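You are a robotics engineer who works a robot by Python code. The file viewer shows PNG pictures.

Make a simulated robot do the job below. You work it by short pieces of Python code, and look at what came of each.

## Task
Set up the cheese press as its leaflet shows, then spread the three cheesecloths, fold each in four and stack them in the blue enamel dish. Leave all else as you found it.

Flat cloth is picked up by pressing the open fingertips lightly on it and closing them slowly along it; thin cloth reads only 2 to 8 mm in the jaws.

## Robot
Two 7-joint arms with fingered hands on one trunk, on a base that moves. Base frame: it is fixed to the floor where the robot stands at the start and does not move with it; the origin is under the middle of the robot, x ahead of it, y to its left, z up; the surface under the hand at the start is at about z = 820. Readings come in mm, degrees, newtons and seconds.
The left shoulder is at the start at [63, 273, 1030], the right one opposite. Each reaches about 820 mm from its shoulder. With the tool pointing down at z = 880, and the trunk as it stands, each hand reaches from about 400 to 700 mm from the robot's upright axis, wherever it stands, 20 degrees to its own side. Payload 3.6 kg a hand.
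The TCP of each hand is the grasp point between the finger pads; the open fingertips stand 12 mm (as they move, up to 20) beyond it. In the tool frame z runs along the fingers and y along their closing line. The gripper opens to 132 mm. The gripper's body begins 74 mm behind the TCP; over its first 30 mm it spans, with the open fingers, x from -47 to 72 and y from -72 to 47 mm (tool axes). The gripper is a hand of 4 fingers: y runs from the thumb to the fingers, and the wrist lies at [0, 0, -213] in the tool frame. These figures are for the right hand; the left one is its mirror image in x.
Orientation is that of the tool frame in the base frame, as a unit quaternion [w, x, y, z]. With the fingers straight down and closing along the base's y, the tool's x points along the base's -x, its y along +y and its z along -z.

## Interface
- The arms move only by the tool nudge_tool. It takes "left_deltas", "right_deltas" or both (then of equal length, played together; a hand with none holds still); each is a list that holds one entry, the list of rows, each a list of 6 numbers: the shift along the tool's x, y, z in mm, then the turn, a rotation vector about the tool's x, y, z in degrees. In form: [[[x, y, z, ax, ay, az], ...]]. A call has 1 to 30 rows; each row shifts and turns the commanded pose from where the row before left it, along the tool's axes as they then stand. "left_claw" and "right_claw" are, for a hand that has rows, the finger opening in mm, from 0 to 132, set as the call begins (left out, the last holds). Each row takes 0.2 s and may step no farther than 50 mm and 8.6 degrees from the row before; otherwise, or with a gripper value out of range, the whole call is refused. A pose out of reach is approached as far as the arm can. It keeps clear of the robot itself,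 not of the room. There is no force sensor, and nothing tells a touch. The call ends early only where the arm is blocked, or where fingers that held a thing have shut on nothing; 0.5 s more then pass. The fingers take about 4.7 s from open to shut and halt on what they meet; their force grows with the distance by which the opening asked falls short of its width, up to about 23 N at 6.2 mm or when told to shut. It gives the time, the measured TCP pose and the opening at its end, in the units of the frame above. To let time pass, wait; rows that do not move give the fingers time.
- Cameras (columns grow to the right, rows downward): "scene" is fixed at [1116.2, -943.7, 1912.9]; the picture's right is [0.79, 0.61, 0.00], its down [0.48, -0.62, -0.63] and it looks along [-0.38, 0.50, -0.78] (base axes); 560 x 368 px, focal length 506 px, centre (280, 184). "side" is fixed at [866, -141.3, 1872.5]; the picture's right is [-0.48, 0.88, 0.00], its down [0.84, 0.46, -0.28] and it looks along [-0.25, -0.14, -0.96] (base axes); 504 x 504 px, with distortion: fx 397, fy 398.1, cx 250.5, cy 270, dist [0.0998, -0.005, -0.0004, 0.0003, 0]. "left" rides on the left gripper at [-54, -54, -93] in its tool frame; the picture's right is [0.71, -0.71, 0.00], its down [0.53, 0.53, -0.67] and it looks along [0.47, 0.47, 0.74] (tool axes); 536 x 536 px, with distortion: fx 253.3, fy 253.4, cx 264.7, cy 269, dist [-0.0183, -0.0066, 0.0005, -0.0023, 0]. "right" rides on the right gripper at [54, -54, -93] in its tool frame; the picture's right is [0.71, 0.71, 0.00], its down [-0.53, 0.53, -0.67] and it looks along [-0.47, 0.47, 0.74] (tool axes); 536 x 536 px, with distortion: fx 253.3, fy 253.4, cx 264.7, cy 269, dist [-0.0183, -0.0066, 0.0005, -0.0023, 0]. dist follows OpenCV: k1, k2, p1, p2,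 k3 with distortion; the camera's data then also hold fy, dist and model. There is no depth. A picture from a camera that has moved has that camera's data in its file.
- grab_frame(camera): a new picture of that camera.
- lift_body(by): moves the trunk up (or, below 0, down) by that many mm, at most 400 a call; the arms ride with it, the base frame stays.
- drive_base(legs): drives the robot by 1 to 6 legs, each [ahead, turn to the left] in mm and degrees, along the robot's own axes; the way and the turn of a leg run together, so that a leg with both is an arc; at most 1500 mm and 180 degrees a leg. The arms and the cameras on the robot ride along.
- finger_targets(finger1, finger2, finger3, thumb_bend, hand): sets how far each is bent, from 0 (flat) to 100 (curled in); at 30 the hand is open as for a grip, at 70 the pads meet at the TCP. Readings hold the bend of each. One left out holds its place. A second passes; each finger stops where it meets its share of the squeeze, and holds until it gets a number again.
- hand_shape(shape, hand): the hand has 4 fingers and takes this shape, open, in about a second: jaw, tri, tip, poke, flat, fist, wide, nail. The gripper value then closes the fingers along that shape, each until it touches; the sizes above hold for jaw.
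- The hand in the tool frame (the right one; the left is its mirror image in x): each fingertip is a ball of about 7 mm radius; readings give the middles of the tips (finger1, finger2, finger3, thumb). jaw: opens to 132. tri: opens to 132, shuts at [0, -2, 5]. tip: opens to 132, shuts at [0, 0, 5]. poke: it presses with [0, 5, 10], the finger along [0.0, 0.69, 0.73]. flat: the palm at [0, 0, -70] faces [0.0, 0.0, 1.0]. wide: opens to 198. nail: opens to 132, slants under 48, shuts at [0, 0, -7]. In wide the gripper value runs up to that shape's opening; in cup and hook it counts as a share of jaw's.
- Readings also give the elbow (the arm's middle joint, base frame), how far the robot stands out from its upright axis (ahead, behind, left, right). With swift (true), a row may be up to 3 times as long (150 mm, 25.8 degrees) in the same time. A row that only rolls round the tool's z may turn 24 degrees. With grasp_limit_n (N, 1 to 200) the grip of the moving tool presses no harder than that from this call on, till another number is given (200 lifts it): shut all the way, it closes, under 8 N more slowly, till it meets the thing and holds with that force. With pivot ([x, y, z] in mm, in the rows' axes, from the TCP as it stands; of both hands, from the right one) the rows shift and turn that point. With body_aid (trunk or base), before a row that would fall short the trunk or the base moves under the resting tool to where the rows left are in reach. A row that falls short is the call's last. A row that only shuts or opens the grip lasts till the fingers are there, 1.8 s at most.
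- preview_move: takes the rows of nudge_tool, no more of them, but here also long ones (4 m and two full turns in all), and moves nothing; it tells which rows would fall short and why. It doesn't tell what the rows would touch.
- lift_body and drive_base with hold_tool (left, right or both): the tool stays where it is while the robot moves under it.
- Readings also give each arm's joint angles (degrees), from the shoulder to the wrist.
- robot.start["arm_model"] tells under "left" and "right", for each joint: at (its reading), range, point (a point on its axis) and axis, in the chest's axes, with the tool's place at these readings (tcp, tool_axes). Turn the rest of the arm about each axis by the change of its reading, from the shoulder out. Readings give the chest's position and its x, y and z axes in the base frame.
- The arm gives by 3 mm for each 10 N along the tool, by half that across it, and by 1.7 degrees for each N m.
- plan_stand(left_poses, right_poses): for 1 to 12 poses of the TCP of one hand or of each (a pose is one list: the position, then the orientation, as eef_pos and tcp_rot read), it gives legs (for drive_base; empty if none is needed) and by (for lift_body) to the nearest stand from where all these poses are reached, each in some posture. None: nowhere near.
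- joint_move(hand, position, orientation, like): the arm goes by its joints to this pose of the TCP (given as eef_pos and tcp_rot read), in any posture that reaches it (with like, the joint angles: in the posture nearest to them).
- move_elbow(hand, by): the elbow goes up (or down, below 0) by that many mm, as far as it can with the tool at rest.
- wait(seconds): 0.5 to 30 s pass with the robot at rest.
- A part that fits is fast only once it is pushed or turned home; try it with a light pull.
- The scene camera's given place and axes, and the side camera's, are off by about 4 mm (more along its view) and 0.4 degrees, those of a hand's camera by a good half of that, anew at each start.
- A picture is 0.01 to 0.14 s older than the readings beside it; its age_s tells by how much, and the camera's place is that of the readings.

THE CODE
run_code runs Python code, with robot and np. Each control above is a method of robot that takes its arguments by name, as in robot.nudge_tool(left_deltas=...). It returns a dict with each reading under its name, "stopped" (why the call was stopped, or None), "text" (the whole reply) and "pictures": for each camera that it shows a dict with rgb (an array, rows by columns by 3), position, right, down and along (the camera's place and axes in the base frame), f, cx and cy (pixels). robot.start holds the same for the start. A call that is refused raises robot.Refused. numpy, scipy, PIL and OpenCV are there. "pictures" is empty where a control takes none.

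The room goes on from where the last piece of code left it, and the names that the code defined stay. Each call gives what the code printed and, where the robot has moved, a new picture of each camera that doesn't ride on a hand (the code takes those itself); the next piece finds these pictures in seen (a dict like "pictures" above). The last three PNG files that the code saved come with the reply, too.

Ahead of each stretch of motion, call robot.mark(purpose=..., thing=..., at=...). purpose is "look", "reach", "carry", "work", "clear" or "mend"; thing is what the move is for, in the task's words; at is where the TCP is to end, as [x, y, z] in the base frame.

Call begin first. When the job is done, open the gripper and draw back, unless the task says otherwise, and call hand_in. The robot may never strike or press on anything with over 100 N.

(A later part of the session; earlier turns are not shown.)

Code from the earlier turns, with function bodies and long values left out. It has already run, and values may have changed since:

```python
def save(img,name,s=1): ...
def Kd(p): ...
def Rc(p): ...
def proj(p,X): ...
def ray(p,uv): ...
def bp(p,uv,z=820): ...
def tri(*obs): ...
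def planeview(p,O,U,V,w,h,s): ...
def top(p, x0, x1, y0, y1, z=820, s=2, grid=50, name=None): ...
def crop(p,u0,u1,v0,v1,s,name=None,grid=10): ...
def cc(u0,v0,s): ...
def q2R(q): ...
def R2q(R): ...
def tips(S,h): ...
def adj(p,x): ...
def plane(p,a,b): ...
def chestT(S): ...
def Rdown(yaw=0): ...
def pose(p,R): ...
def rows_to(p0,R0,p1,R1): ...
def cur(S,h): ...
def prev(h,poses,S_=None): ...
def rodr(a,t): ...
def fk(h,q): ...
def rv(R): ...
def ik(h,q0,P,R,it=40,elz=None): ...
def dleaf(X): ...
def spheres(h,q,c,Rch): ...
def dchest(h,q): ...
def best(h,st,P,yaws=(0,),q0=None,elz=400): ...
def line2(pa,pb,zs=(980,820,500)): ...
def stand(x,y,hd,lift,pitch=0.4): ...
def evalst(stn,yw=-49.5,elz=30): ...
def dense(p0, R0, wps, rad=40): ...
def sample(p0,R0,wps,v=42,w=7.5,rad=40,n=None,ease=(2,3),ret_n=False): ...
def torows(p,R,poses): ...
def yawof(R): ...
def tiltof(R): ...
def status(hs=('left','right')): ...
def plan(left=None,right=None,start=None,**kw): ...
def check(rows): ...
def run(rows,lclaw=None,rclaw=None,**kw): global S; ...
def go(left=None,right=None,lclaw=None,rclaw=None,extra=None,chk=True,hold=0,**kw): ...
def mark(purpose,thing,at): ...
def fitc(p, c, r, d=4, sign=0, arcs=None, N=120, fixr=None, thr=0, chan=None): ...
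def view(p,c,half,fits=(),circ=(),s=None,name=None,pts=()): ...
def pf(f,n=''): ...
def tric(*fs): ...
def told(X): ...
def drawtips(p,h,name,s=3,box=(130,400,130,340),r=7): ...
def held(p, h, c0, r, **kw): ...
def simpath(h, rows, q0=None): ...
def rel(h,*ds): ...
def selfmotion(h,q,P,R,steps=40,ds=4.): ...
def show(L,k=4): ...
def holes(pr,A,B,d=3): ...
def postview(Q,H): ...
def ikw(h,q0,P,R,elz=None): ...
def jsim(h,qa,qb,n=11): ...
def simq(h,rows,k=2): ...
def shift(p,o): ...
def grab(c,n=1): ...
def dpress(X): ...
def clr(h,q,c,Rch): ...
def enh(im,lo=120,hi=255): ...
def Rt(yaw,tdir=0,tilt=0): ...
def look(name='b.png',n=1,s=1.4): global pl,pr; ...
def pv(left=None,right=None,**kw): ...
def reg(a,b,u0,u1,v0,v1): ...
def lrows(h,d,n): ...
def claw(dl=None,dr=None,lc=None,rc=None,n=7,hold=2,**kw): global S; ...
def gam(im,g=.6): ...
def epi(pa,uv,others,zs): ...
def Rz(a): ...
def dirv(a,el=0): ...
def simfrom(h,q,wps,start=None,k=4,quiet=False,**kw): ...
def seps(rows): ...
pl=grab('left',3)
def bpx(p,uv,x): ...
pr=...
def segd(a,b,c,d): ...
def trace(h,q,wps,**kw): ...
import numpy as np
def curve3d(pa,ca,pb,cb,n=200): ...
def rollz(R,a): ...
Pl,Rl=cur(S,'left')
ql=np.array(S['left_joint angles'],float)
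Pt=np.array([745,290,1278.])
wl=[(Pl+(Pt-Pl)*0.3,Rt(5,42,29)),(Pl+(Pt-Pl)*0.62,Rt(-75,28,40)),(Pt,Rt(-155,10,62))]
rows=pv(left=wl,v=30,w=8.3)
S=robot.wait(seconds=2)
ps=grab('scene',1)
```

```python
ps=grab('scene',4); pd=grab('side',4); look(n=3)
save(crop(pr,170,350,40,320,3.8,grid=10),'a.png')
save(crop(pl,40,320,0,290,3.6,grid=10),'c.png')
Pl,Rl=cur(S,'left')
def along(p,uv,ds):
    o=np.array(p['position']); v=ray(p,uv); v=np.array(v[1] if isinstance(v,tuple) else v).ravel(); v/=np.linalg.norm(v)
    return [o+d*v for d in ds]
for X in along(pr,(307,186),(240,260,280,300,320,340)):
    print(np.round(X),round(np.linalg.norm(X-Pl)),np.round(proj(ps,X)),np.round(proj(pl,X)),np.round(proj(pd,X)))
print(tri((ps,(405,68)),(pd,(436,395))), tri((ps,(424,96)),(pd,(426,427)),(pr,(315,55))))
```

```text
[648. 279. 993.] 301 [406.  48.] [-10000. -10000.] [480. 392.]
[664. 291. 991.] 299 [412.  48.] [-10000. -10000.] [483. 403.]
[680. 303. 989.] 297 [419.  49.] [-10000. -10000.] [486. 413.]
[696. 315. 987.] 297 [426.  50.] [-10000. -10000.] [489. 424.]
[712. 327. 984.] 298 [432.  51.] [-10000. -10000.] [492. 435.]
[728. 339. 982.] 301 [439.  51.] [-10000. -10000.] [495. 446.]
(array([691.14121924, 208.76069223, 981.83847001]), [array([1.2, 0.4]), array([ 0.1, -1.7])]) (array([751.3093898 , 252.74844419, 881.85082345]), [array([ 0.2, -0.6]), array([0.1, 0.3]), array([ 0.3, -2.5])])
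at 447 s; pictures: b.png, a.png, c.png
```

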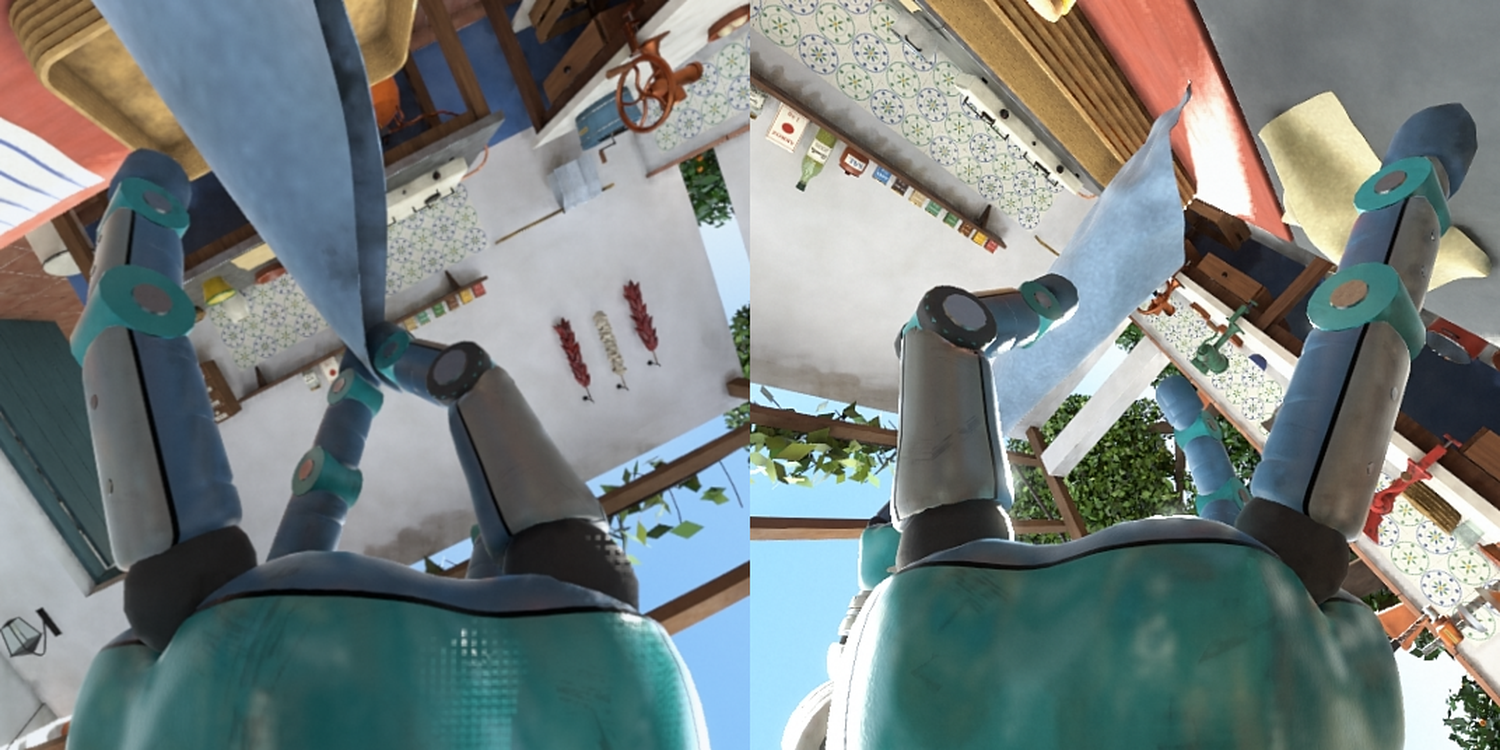

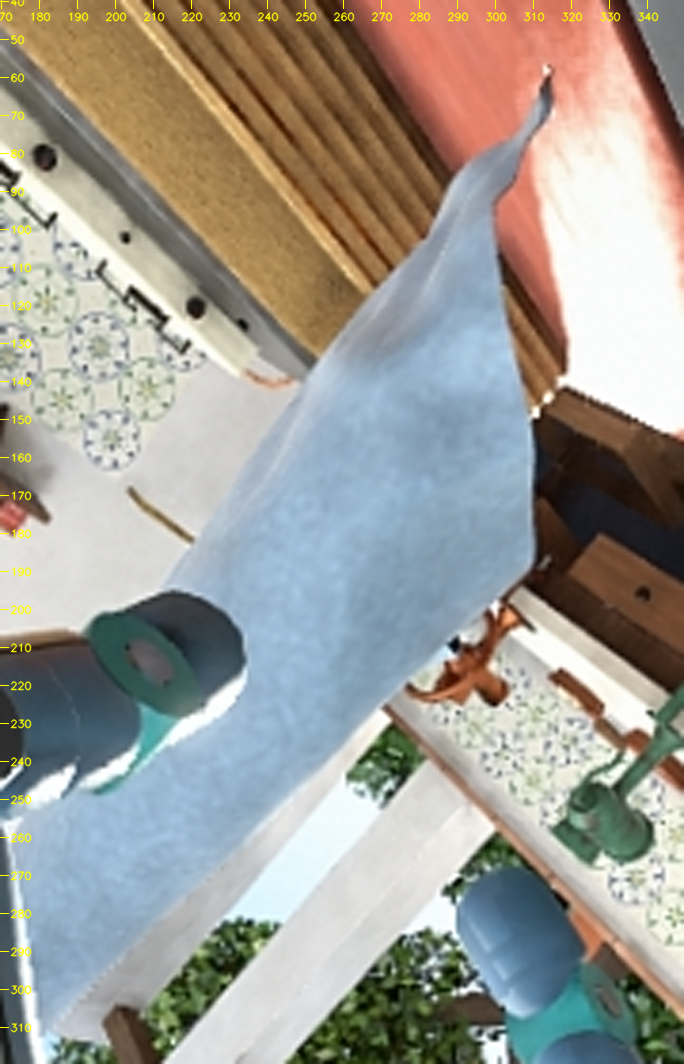

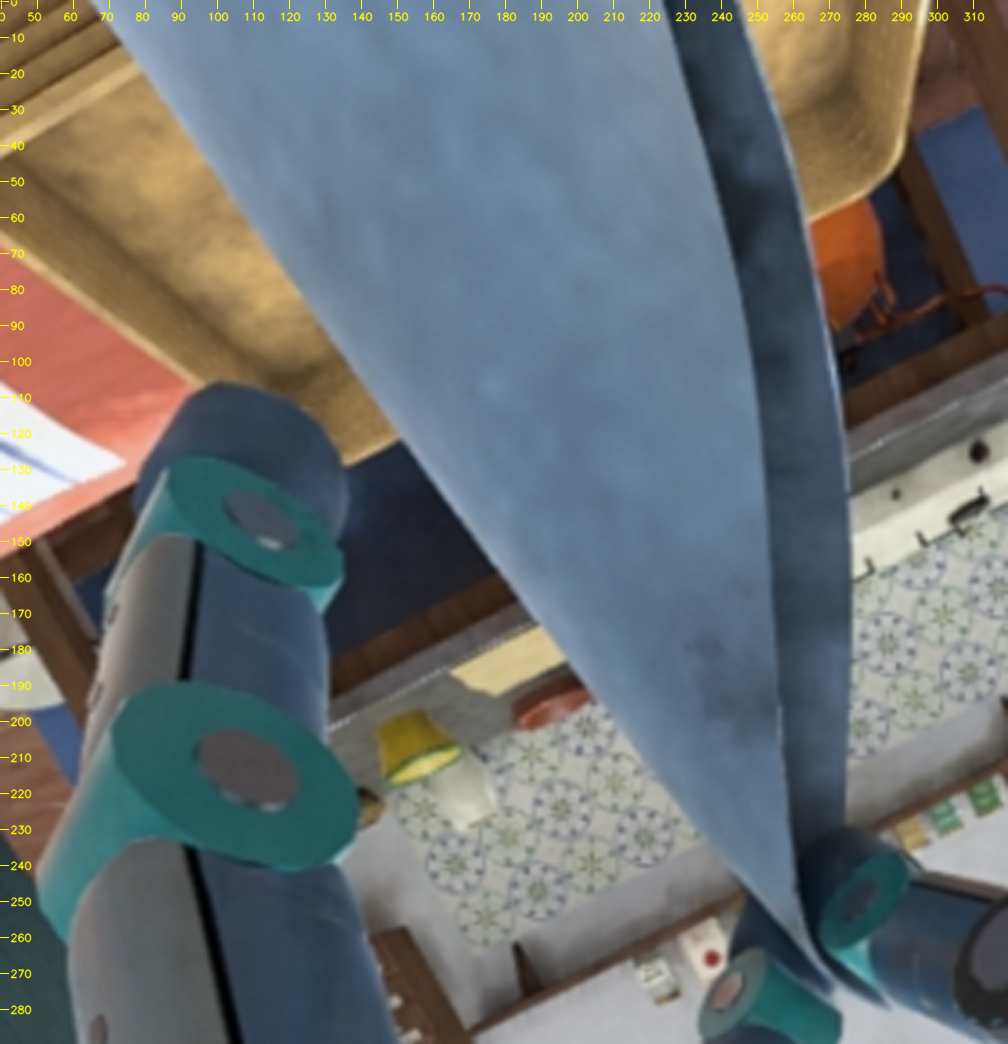

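```python
Pl,Rl=cur(S,'left')
Pt=np.array([660,255,1280.])
wl=[(Pl+(Pt-Pl)*0.35,Rt(-80,0,38)),(Pl+(Pt-Pl)*0.7,Rt(0,-35,27)),(Pt,Rt(85,-72,28))]
wr=[((555,95,1042),Rt(45,45,72))]
rows=pv(left=wl,right=wr,v=30,w=8.4)
simq('left',rows['left'],k=4); simq('right',rows['right'],k=6)
```

```text
33 every row is in reach
[ 744  289 1278] [ 123   29 -102   68 -111   72 -164] [ 410  501 1397] 375 0
[ 732  284 1278] [ 121   27  -95   59 -102   78 -145] [ 412  490 1390] 369 0
[ 720  279 1279] [ 120   28  -89   55  -95   80 -121] [ 416  497 1386] 392 0
[ 708  274 1279] [119  28 -84  50 -88  83 -95] [ 418  496 1382] 418 0
[ 697  270 1279] [117  28 -81  46 -82  85 -68] [ 420  498 1378] 417 0
[ 686  265 1279] [115  33 -78  52 -77  81 -36] [ 426  526 1375] 421 0
[ 676  261 1280] [116  30 -77  44 -71  86  -8] [ 425  511 1373] 418 0
[ 666  258 1280] [115  31 -77  43 -64  86  22] [ 428  517 1370] 418 0
[ 660  255 1280] [113  34 -76  48 -61  83  45] [ 430  535 1368] 421 0
[ 550  213 1042] [  99   31 -109  122    6  -78   35] [ 376  -72 1276] 64 0
[ 551  191 1042] [  99   39 -112  125   -2  -70   35] [ 363 -108 1284] 70 0
[ 552  167 1042] [  99   46 -115  126  -10  -59   36] [ 344 -145 1290] 69 0
[ 553  144 1042] [  98   53 -117  125  -20  -48   38] [ 322 -179 1292] 70 0
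[ 554  121 1042] [  95   60 -116  123  -32  -35   42] [ 297 -210 1287] 71 0
[ 555   98 1042] [  89   67 -109  119  -47  -22   49] [ 270 -238 1270] 61 0
[ 555   95 1042] [  87   67 -108  118  -49  -20   51] [ 266 -242 1266] 57 0
at 447 s; pictures: scene, side
```

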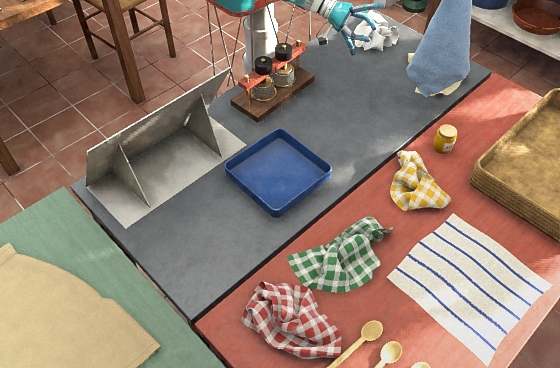

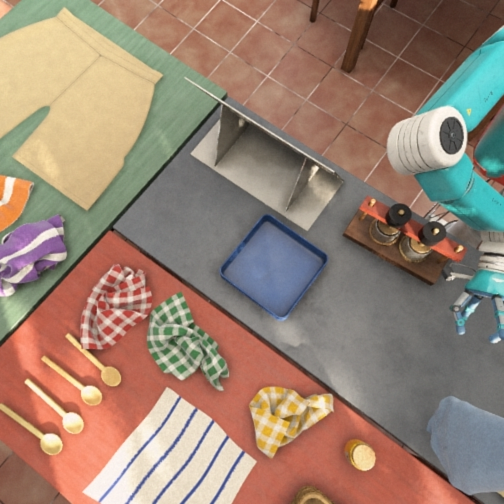

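```python
mark('mend','blue cheesecloth',[660,255,1280])
run(rows); status()
S=robot.wait(seconds=2)
ps=grab('scene',1); pd=grab('side',1); look(n=1)
save(crop(ps,360,470,0,110,9,grid=5),'a.png')
save(crop(pd,400,504,310,440,8,grid=5),'c.png')
```

```text
left [ 660.2  255.9 1279.4] yaw 82.2 tilt [  9.6 -26.7] open 0.0 q [114  35 -78  49 -60  82  45] elb [ 428  538 1372] leafclr 421
right [ 555.5   94.5 1042.8] yaw 45.9 tilt [65.  64.8] open 44.5 q [  87   68 -107  119  -46  -19   48] elb [ 265 -243 1267] leafclr 59
t 455.1 base [71.0, 286.3, -7.8] chest [74.3, 282.6, 1203.4] stopped None
at 457 s; pictures: scene, side, b.png, a.png, c.png
```

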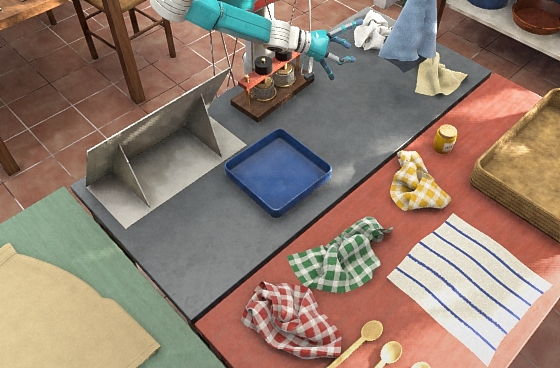

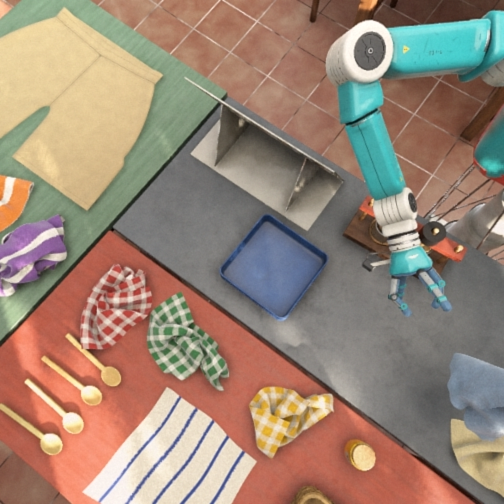

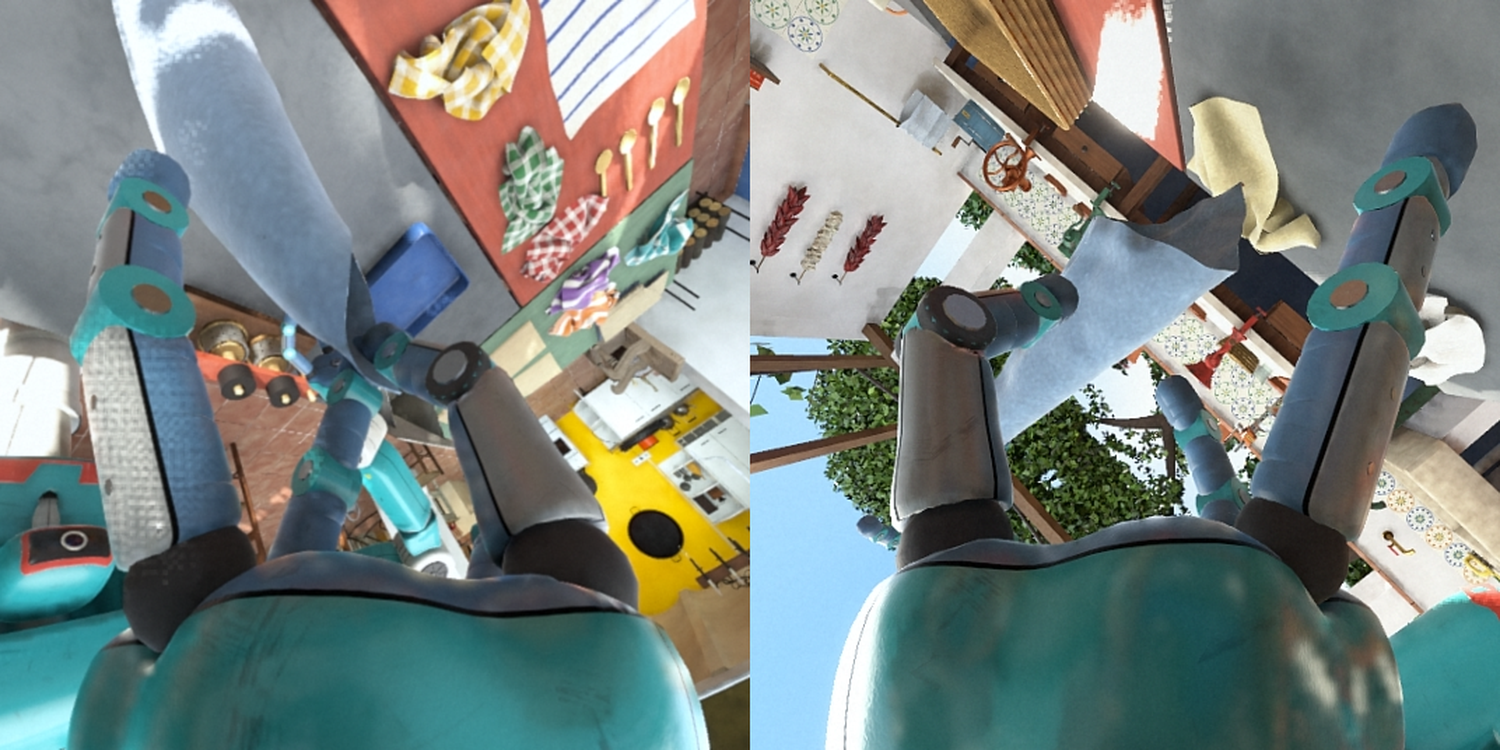

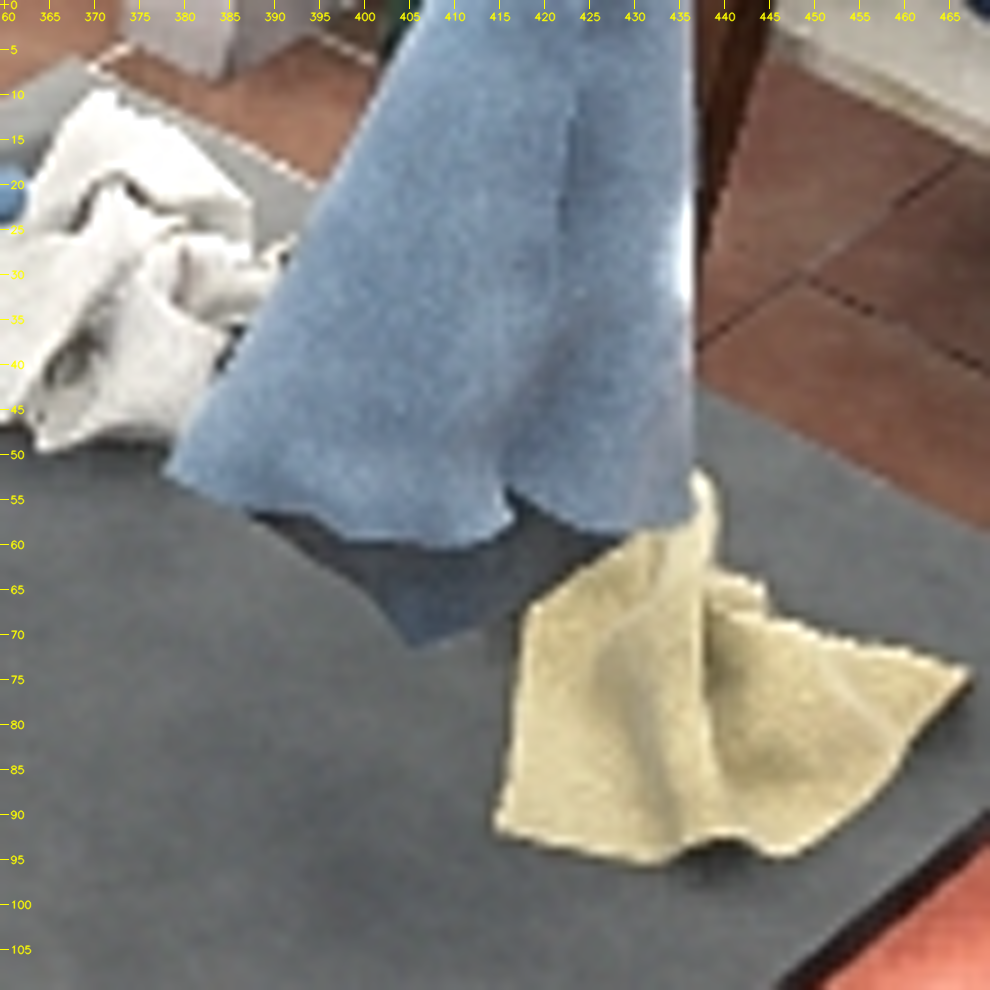

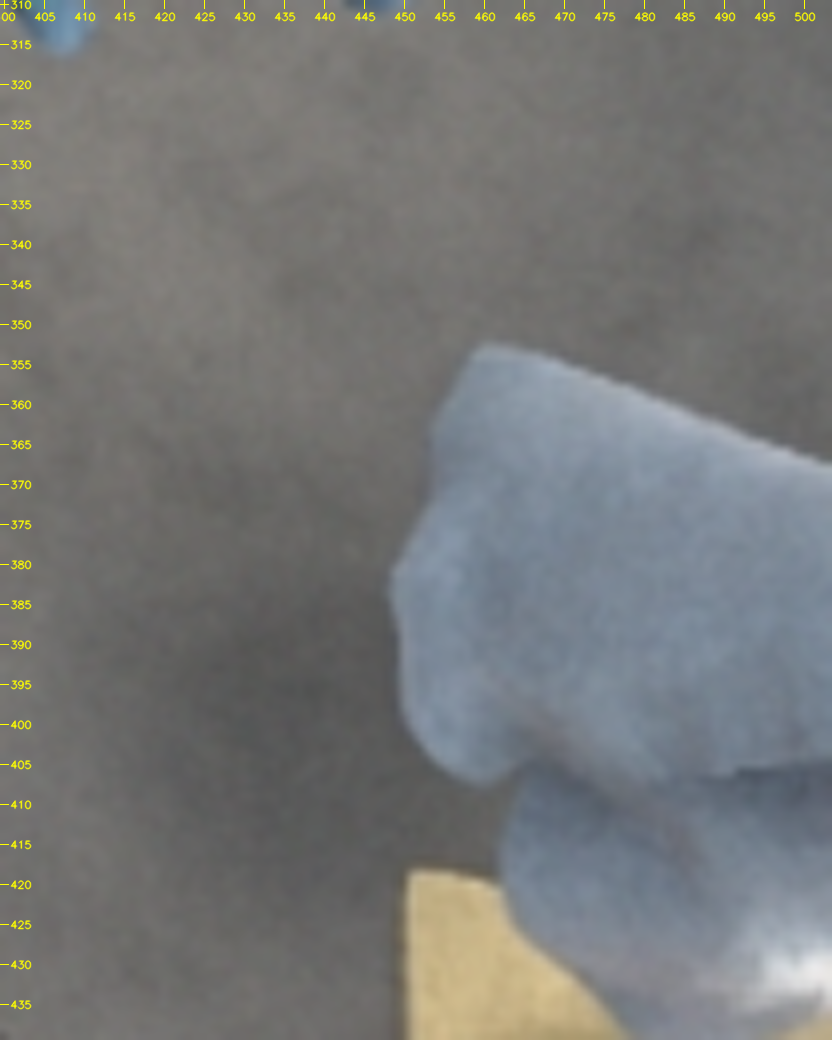

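```python
wl=[((560,265,1390),Rt(68,-118,56))]
wr=[((575,60,1085),Rt(70,70,88))]
rows=pv(left=wl,right=wr,v=24,w=6)
simq('left',rows['left'],k=3); simq('right',rows['right'],k=2)
```

```text
10 every row is in reach
[ 655  256 1285] [114  35 -77  48 -58  83  44] [ 429  539 1371] 422 0
[ 620  260 1324] [112  37 -70  46 -49  89  39] [ 430  551 1370] 423 0
[ 581  263 1366] [111  37 -63  43 -39  95  37] [ 431  555 1366] 422 0
[ 560  265 1390] [110  37 -59  42 -33  98  37] [ 433  556 1363] 422 0
[ 556   93 1045] [  84   68 -103  117  -51  -16   50] [ 260 -249 1256] 52 0
[ 561   85 1054] [ 47  64 -55 112 -79  12  63] [ 215 -266 1131] 6 0
[ 566   76 1065] [ 38  56 -38 104 -59  27  36] [ 208 -250 1081] -16 0
[ 571   67 1076] [ 36  50 -30  96 -51  41  24] [ 215 -232 1057] -29 0
[ 574   61 1084] [ 37  47 -27  90 -46  49  18] [ 224 -221 1050] -38 0
[ 575   60 1085] [ 37  46 -27  88 -46  51  17] [ 227 -218 1050] -40 0
at 460 s; pictures: scene, side
```

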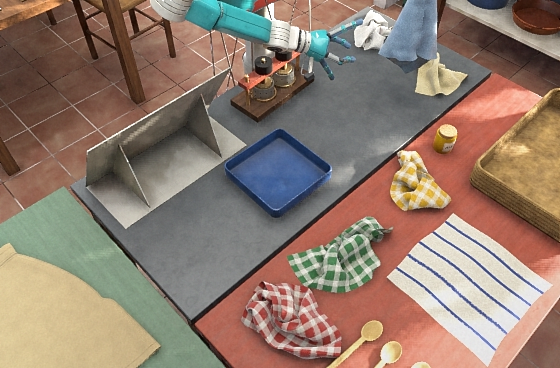

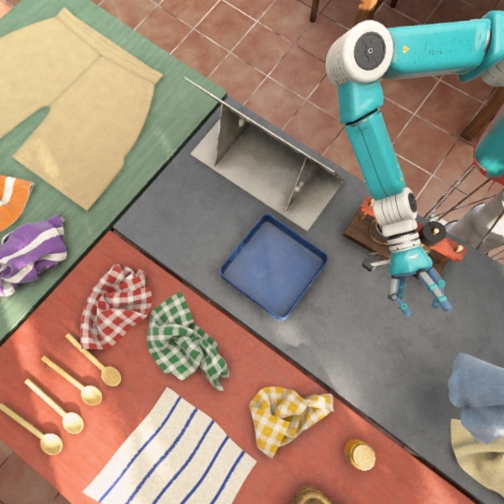

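```python
go(left=[((590,272,1385),Rt(68,-114,56))],v=22,w=5.5)
S=robot.wait(seconds=2)
ps=grab('scene',1); pd=grab('side',1); look(n=1)
save(crop(ps,340,450,0,80,9,grid=5),'a.png')
save(crop(pr,180,420,140,400,4,grid=10),'c.png')
```

```text
left [ 590.1  272.8 1384.9] yaw 69.5 tilt [-31.3 -53.9] open 0.0 q [111  35 -59  33 -36 100  31] elb [ 433  543 1363] leafclr 421
t 462.7 base [71.0, 286.3, -7.8] chest [74.5, 282.9, 1203.4] stopped None
at 465 s; pictures: scene, side, b.png, a.png, c.png
```

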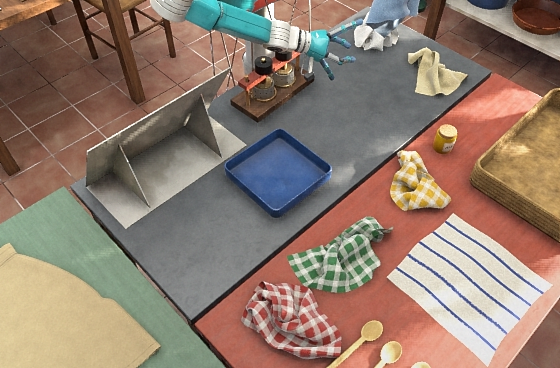

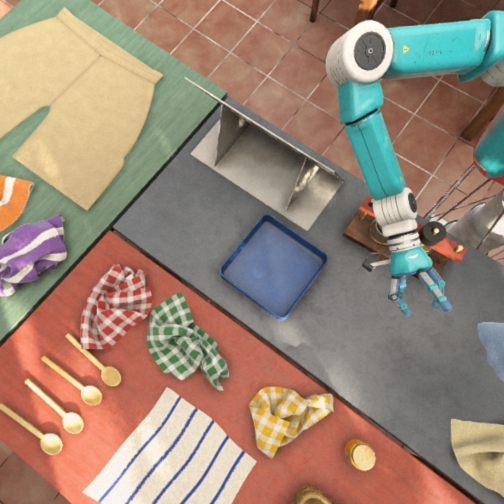

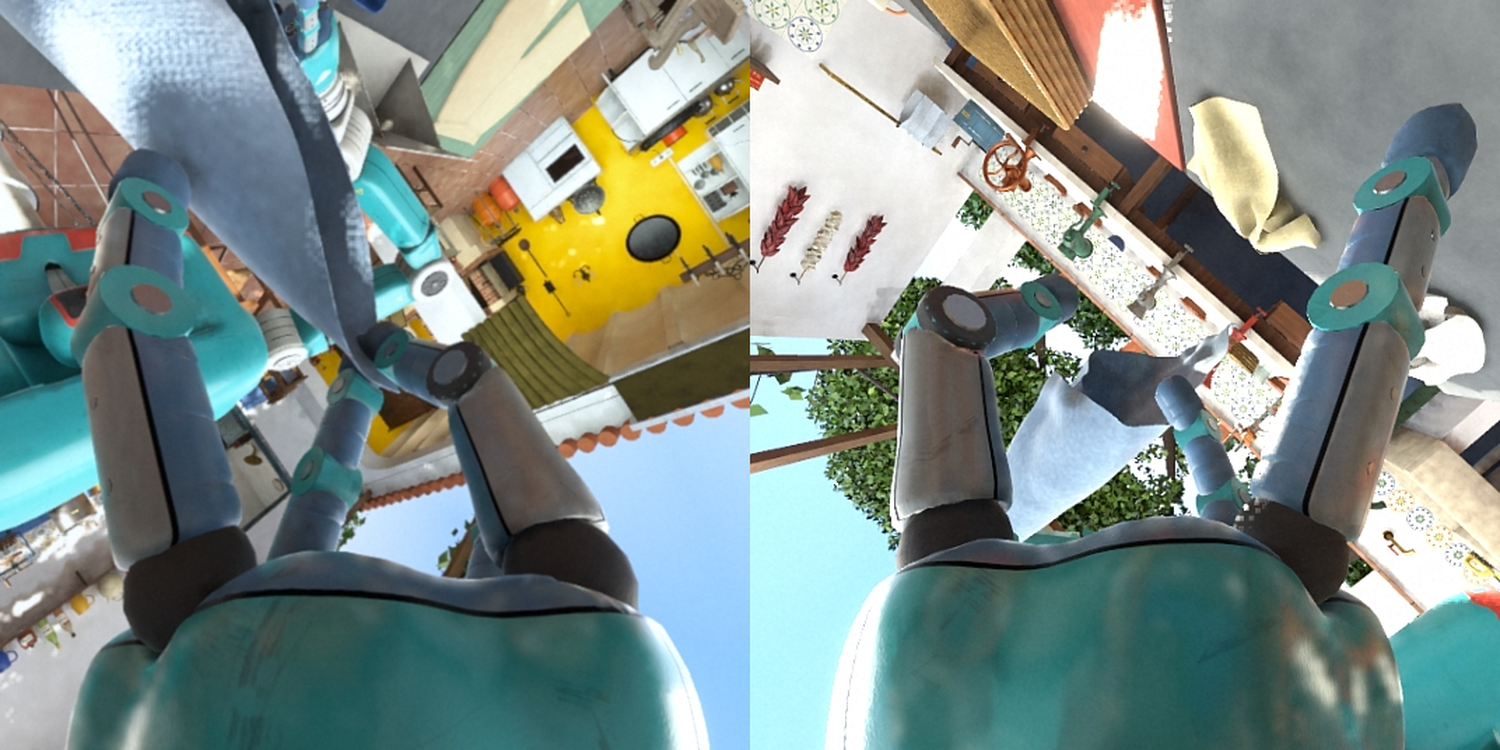

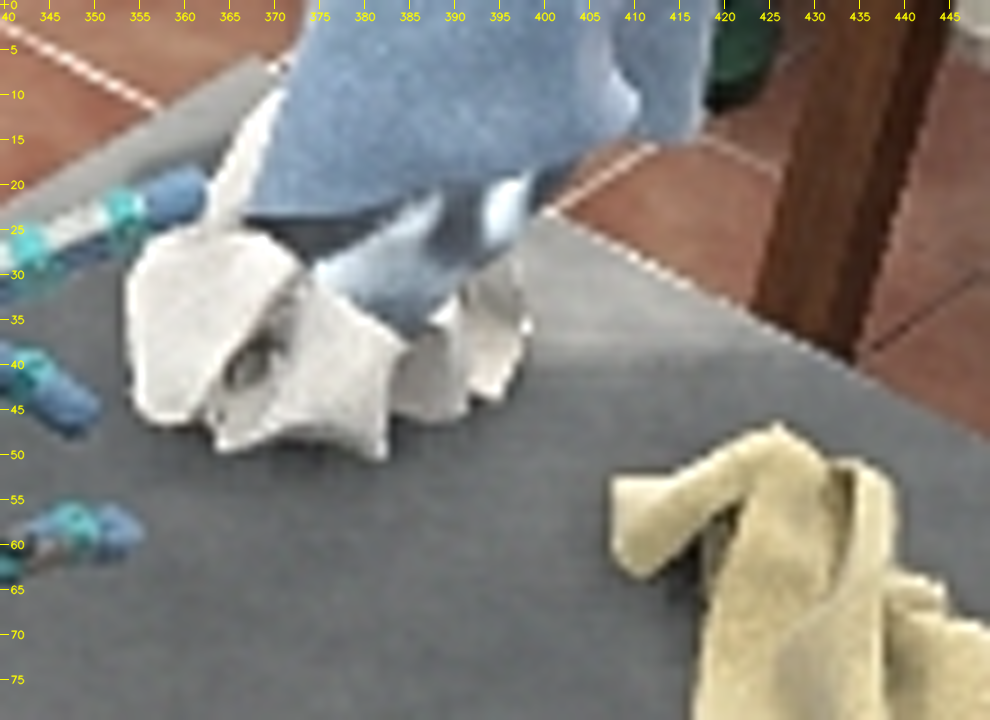

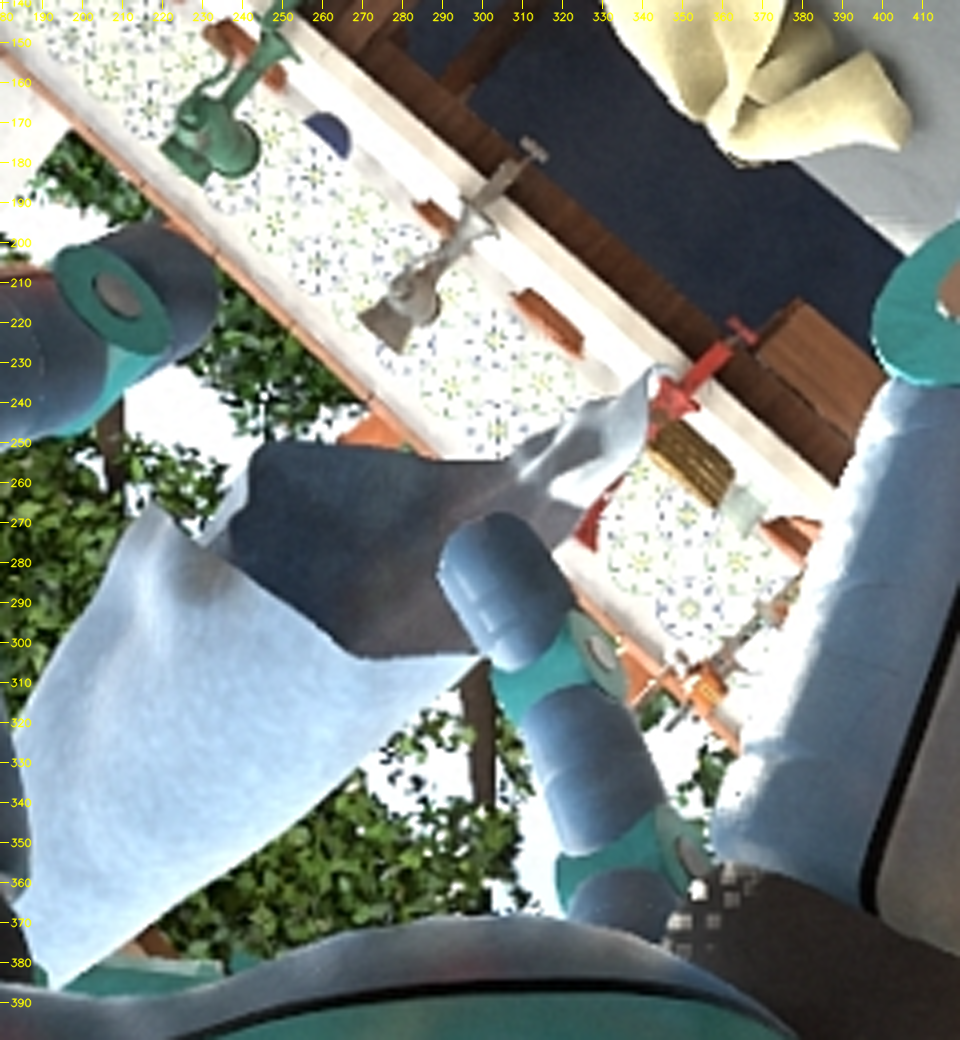

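```python
ps=grab('scene',4); pd=grab('side',3); look(n=3)
save(crop(pr,280,370,210,300,11,grid=5),'c.png')
save(crop(ps,355,425,0,50,14,grid=5),'a.png')
print('T',tri((ps,(386,37.5)),(pr,(345,231))))
print('D1',tri((ps,(410,12)),(pr,(218,266))))
print('lobe1',tri((ps,(367,23)),(pr,(300,304))))
print('lobe2',tri((ps,(417,14)),(pr,(245,252))))
```

```text
T (array([570.67790313, 296.46003785, 986.89866466]), [array([-0.2, -0.5]), array([-0. , -1.3])])
D1 (array([ 644.81342009,  254.54207687, 1123.98054201]), [array([-0.1, -0.3]), array([-0.1, -0.7])])
lobe1 (array([ 540.03652822,  211.54224435, 1070.21994495]), [array([-0.7, -0.8]), array([-0.7, -3.4])])
lobe2 (array([ 648.88802552,  299.07578045, 1097.08572381]), [array([-0.1, -0.3]), array([-0.1, -0.7])])
at 465 s; pictures: b.png, c.png, a.png
```

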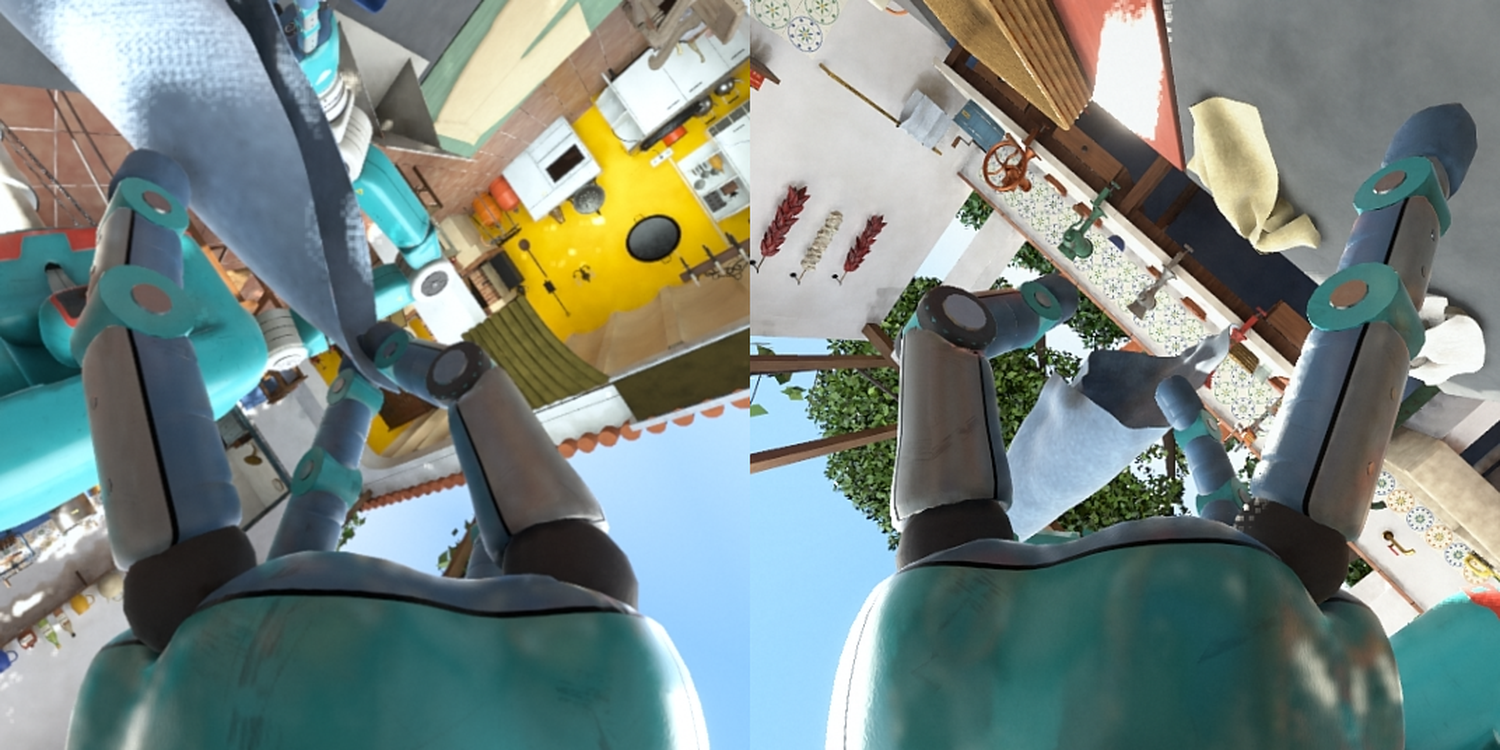

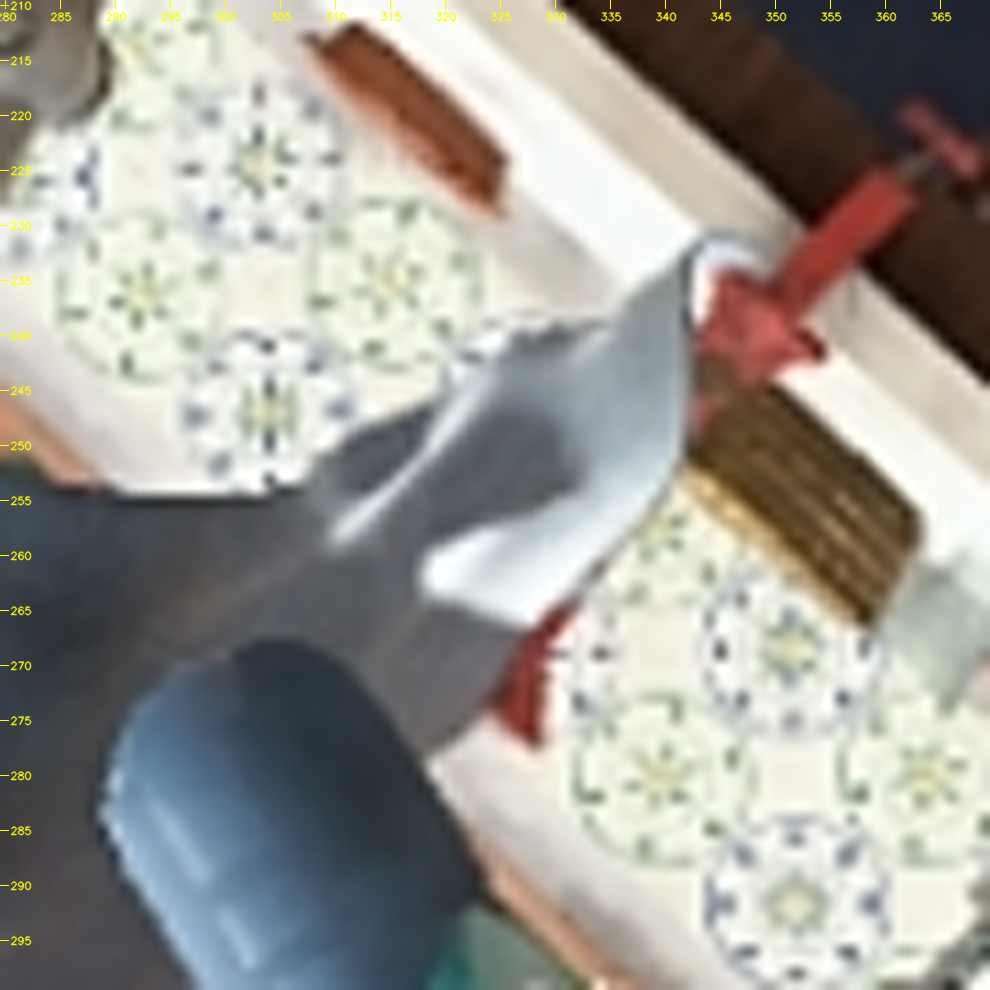

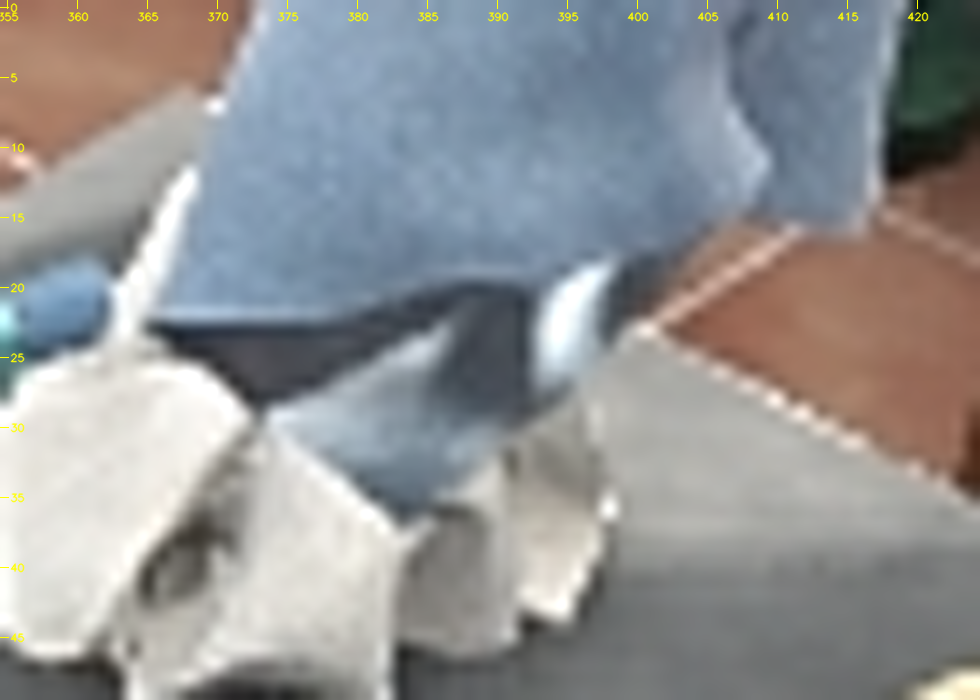

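```python
wl=[((695,265,1400),Rt(80,-80,58))]
Rg=Rt(48,48,118)
Gp=np.array([676,284,1020.])
wr=[((600,130,1030),Rt(40,40,95),30),(Gp-85*Rg[:,2],Rg)]
rows=pv(left=wl,right=wr,v=22,w=6.5)
simq('left',rows['left'],k=3); simq('right',rows['right'],k=1)
```

```text
11 every row is in reach
[ 595  272 1385] [111  35 -60  32 -36  99  30] [ 433  542 1363] 421 0
[ 628  270 1390] [112  34 -61  29 -40  94  28] [ 430  538 1368] 421 0
[ 663  267 1395] [113  34 -63  28 -44  86  26] [ 428  536 1372] 421 0
[ 692  265 1400] [113  34 -64  27 -47  79  25] [ 428  535 1373] 421 0
[ 695  265 1400] [113  34 -64  27 -47  79  25] [ 428  535 1373] 421 0
[ 560   99 1042] [  84   67 -104  118  -49  -21   49] [ 268 -243 1253] 51 0
[ 569  106 1039] [  79   64 -101  115  -54  -25   50] [ 274 -241 1229] 40 0
[ 581  115 1036] [ 73  60 -97 112 -61 -30  53] [ 281 -234 1198] 24 0
[ 592  126 1031] [ 68  56 -94 107 -68 -35  56] [ 289 -222 1168] 14 0
[ 602  142 1024] [ 64  50 -92 101 -76 -40  61] [ 298 -204 1138] 9 0
[ 608  160 1015] [ 62  44 -91  94 -85 -44  67] [ 307 -183 1115] 1 0
[ 613  179 1005] [ 61  39 -92  87 -91 -48  73] [ 315 -159 1096] -9 0
[618 197 996] [ 60  32 -92  78 -97 -53  78] [ 323 -131 1078] -17 0
[622 213 988] [  59   27  -93   70 -101  -58   83] [ 328 -104 1064] -21 0
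[624 223 983] [  59   23  -94   64 -103  -61   86] [ 330  -84 1055] -28 0
[626 228 980] [  59   21  -94   60 -104  -63   88] [ 331  -72 1051] -30 0
at 465 s; pictures: scene, side
```

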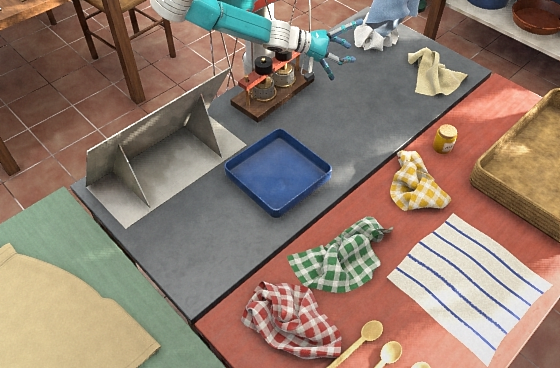

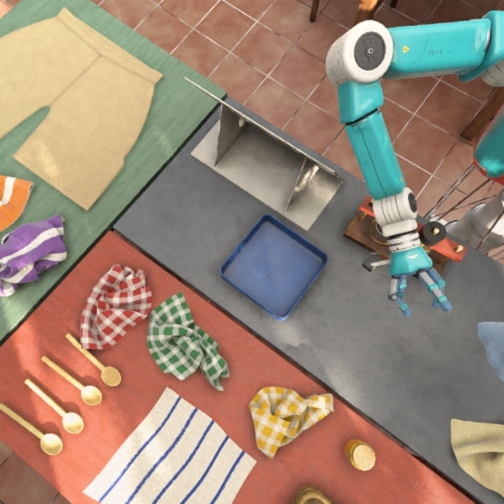

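```python
wl=[((690,270,1550),Rt(85,-78,98))]
Rg=Rt(45,45,118)
Gp=np.array([672,288,1170.])
wr=[((575,125,1110),Rt(30,30,95),30),(Gp-85*Rg[:,2],Rg)]
rows=pv(left=wl,right=wr,v=26,w=6.5)
simq('left',rows['left'],k=3); simq('right',rows['right'],k=1)
```

```text
11 every row is in reach
[ 595  272 1392] [110  35 -59  33 -36  98  31] [ 433  546 1362] 421 0
[ 626  272 1444] [109  39 -55  37 -35  83  30] [ 432  570 1362] 422 0
[ 660  271 1500] [107  42 -51  41 -34  65  29] [ 433  585 1357] 422 0
[ 687  270 1545] [106  41 -47  42 -34  51  26] [ 435  583 1353] 422 0
[ 690  270 1550] [106  41 -47  42 -34  49  25] [ 436  582 1352] 422 0
[ 557   98 1049] [  87   67 -107  119  -46  -23   47] [ 267 -242 1265] 60 0
[ 561  103 1061] [  86   66 -107  121  -45  -29   46] [ 272 -239 1262] 63 0
[ 565  110 1077] [  85   64 -106  122  -44  -38   44] [ 279 -233 1255] 65 0
[ 570  118 1092] [  84   61 -104  122  -43  -46   42] [ 289 -226 1246] 60 0
[ 576  129 1105] [  83   57 -102  122  -43  -54   40] [ 303 -213 1233] 52 0
[ 584  148 1114] [  80   54 -100  117  -50  -55   44] [ 313 -202 1216] 45 0
[ 594  172 1119] [ 78  49 -98 111 -57 -55  50] [ 326 -185 1199] 41 0
[ 603  195 1123] [ 77  44 -96 104 -65 -55  56] [ 338 -165 1182] 32 0
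[ 611  215 1126] [ 76  39 -95  98 -71 -56  61] [ 348 -145 1170] 24 0
[ 616  228 1129] [ 76  36 -95  93 -75 -57  65] [ 354 -130 1163] 24 0
[ 619  235 1130] [ 76  35 -95  91 -77 -58  67] [ 357 -122 1160] 25 0
at 465 s; pictures: scene, side
```

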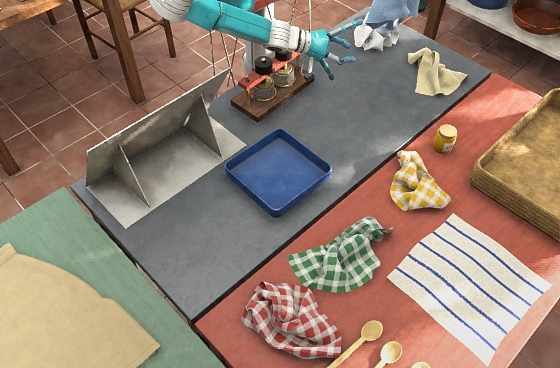

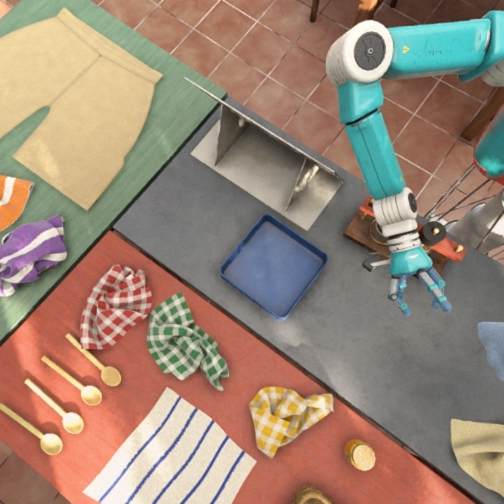

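```python
P,R=cur(S,'right'); q=np.array(S['right_joint angles'],float)
L=selfmotion('right',q,P,R,steps=50)
for e in L[::3]: print(np.round(e[0]),np.round(e[1]))
z0=S['right_elbow'][2]
qi=min(L,key=lambda e:abs(e[1][2]-(z0+75)))[0]
r=simfrom('right',qi,wr,k=1,v=26,w=6.5)
```

```text
[ 113.   53. -143.  117.  -61.  -42.   79.] [ 309. -162. 1355.]
[ 108.   57. -136.  118.  -61.  -36.   74.] [ 299. -186. 1338.]
[ 104.   61. -129.  118.  -59.  -31.   69.] [ 290. -205. 1320.]
[  98.   64. -122.  118.  -57.  -27.   63.] [ 282. -220. 1303.]
[  93.   66. -115.  118.  -53.  -23.   57.] [ 274. -232. 1286.]
[  88.   67. -109.  118.  -48.  -20.   50.] [ 268. -241. 1270.]
[  84.   68. -103.  118.  -43.  -18.   43.] [ 262. -247. 1256.]
[ 80.  69. -98. 119. -37. -16.  35.] [ 257. -252. 1244.]
[ 77.  69. -94. 119. -30. -14.  27.] [ 253. -256. 1233.]
[ 73.  69. -90. 119. -23. -13.  19.] [ 250. -258. 1223.]
[ 71.  69. -86. 119. -16. -13.  10.] [ 247. -261. 1215.]
[ 68.  69. -83. 119.  -8. -12.   2.] [ 244. -262. 1206.]
[ 66.  68. -80. 119.  -1. -12.  -7.] [ 241. -264. 1198.]
[ 63.  68. -77. 118.   7. -12. -15.] [ 238. -265. 1190.]
[ 61.  68. -74. 118.  14. -13. -24.] [ 235. -265. 1182.]
[ 58.  67. -70. 118.  22. -13. -32.] [ 233. -266. 1172.]
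[ 56.  66. -67. 118.  29. -14. -41.] [ 230. -266. 1162.]
[ 53.  65. -63. 118.  36. -16. -49.] [ 226. -265. 1151.]
[ 49.  64. -58. 118.  42. -17. -57.] [ 222. -264. 1137.]
[ 46.  62. -53. 118.  48. -20. -65.] [ 218. -261. 1121.]
[ 42.  59. -48. 118.  53. -23. -72.] [ 213. -257. 1102.]
[ 38.  56. -42. 118.  57. -27. -79.] [ 207. -249. 1079.]
[ 34.  52. -36. 117.  59. -32. -86.] [ 202. -238. 1054.]
[ 557   98 1049] [ 110   55 -138  118  -58  -41   74] [ 304 -177 1343] 75 0
[ 561  103 1061] [ 109   55 -137  120  -54  -47   69] [ 308 -174 1340] 71 0
[ 565  110 1077] [ 108   53 -135  121  -49  -54   65] [ 314 -169 1334] 65 0
[ 570  118 1092] [ 106   51 -133  122  -45  -62   62] [ 322 -163 1326] 60 0
[ 576  129 1105] [ 104   48 -129  121  -42  -69   59] [ 334 -151 1314] 52 0
[ 584  148 1114] [ 101   45 -127  117  -47  -72   61] [ 344 -142 1299] 45 0
[ 594  172 1119] [  99   41 -125  111  -51  -73   64] [ 356 -127 1282] 41 0
[ 603  195 1123] [  97   37 -122  104  -56  -74   68] [ 366 -109 1264] 43 0
[ 611  215 1126] [  95   33 -121   98  -59  -75   71] [ 374  -92 1250] 51 0
[ 616  228 1129] [  94   30 -120   93  -61  -76   73] [ 378  -80 1239] 58 0
[ 619  235 1130] [  93   29 -120   91  -63  -77   74] [ 380  -74 1234] 63 0
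at 465 s; pictures: none, as the robot has not moved
```

```python
mark('reach','blue cheesecloth',[672,288,1170])
S=robot.move_elbow(hand='right',by=75); status(('right',))
rows=pv(left=wl,right=wr,v=26,w=6.5)
simq('right',rows['right'],k=3)
run(rows); status()
S=robot.wait(seconds=2)
look(n=2)
save(crop(pr,160,400,140,400,4,grid=10),'c.png')
```

```text
right [ 555.1   95.  1043.2] yaw 45.2 tilt [65.2 64.9] open 44.5 q [ 110   57 -137  118  -61  -37   75] elb [ 299 -182 1342] leafclr 78
t 466.6 base [71.0, 286.3, -7.8] chest [74.6, 282.9, 1202.1] stopped None
11 every row is in reach
[ 557   98 1049] [ 109   56 -137  119  -58  -41   72] [ 302 -180 1340] 74 0
[ 570  118 1092] [ 106   52 -132  122  -45  -61   61] [ 321 -165 1323] 59 0
[ 594  172 1119] [  99   42 -124  111  -51  -72   64] [ 355 -129 1279] 41 0
[ 616  228 1129] [  93   31 -119   93  -62  -76   73] [ 378  -82 1237] 58 0
[ 619  235 1130] [  93   29 -119   91  -63  -76   74] [ 380  -76 1232] 63 0
left [ 690.9  270.9 1550.4] yaw -12.2 tilt [124.  -98.1] open 0.0 q [107  40 -46  41 -35  50  26] elb [ 435  580 1354] leafclr 421
right [ 618.8  235.  1129.6] yaw -134.7 tilt [127. 127.] open 44.5 q [  88   32 -111   92  -68  -70   71] elb [ 373  -97 1210] leafclr 62
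t 469.4 base [71.0, 286.3, -7.8] chest [74.8, 283.1, 1201.5] stopped None
at 471 s; pictures: scene, side, b.png, c.png
```

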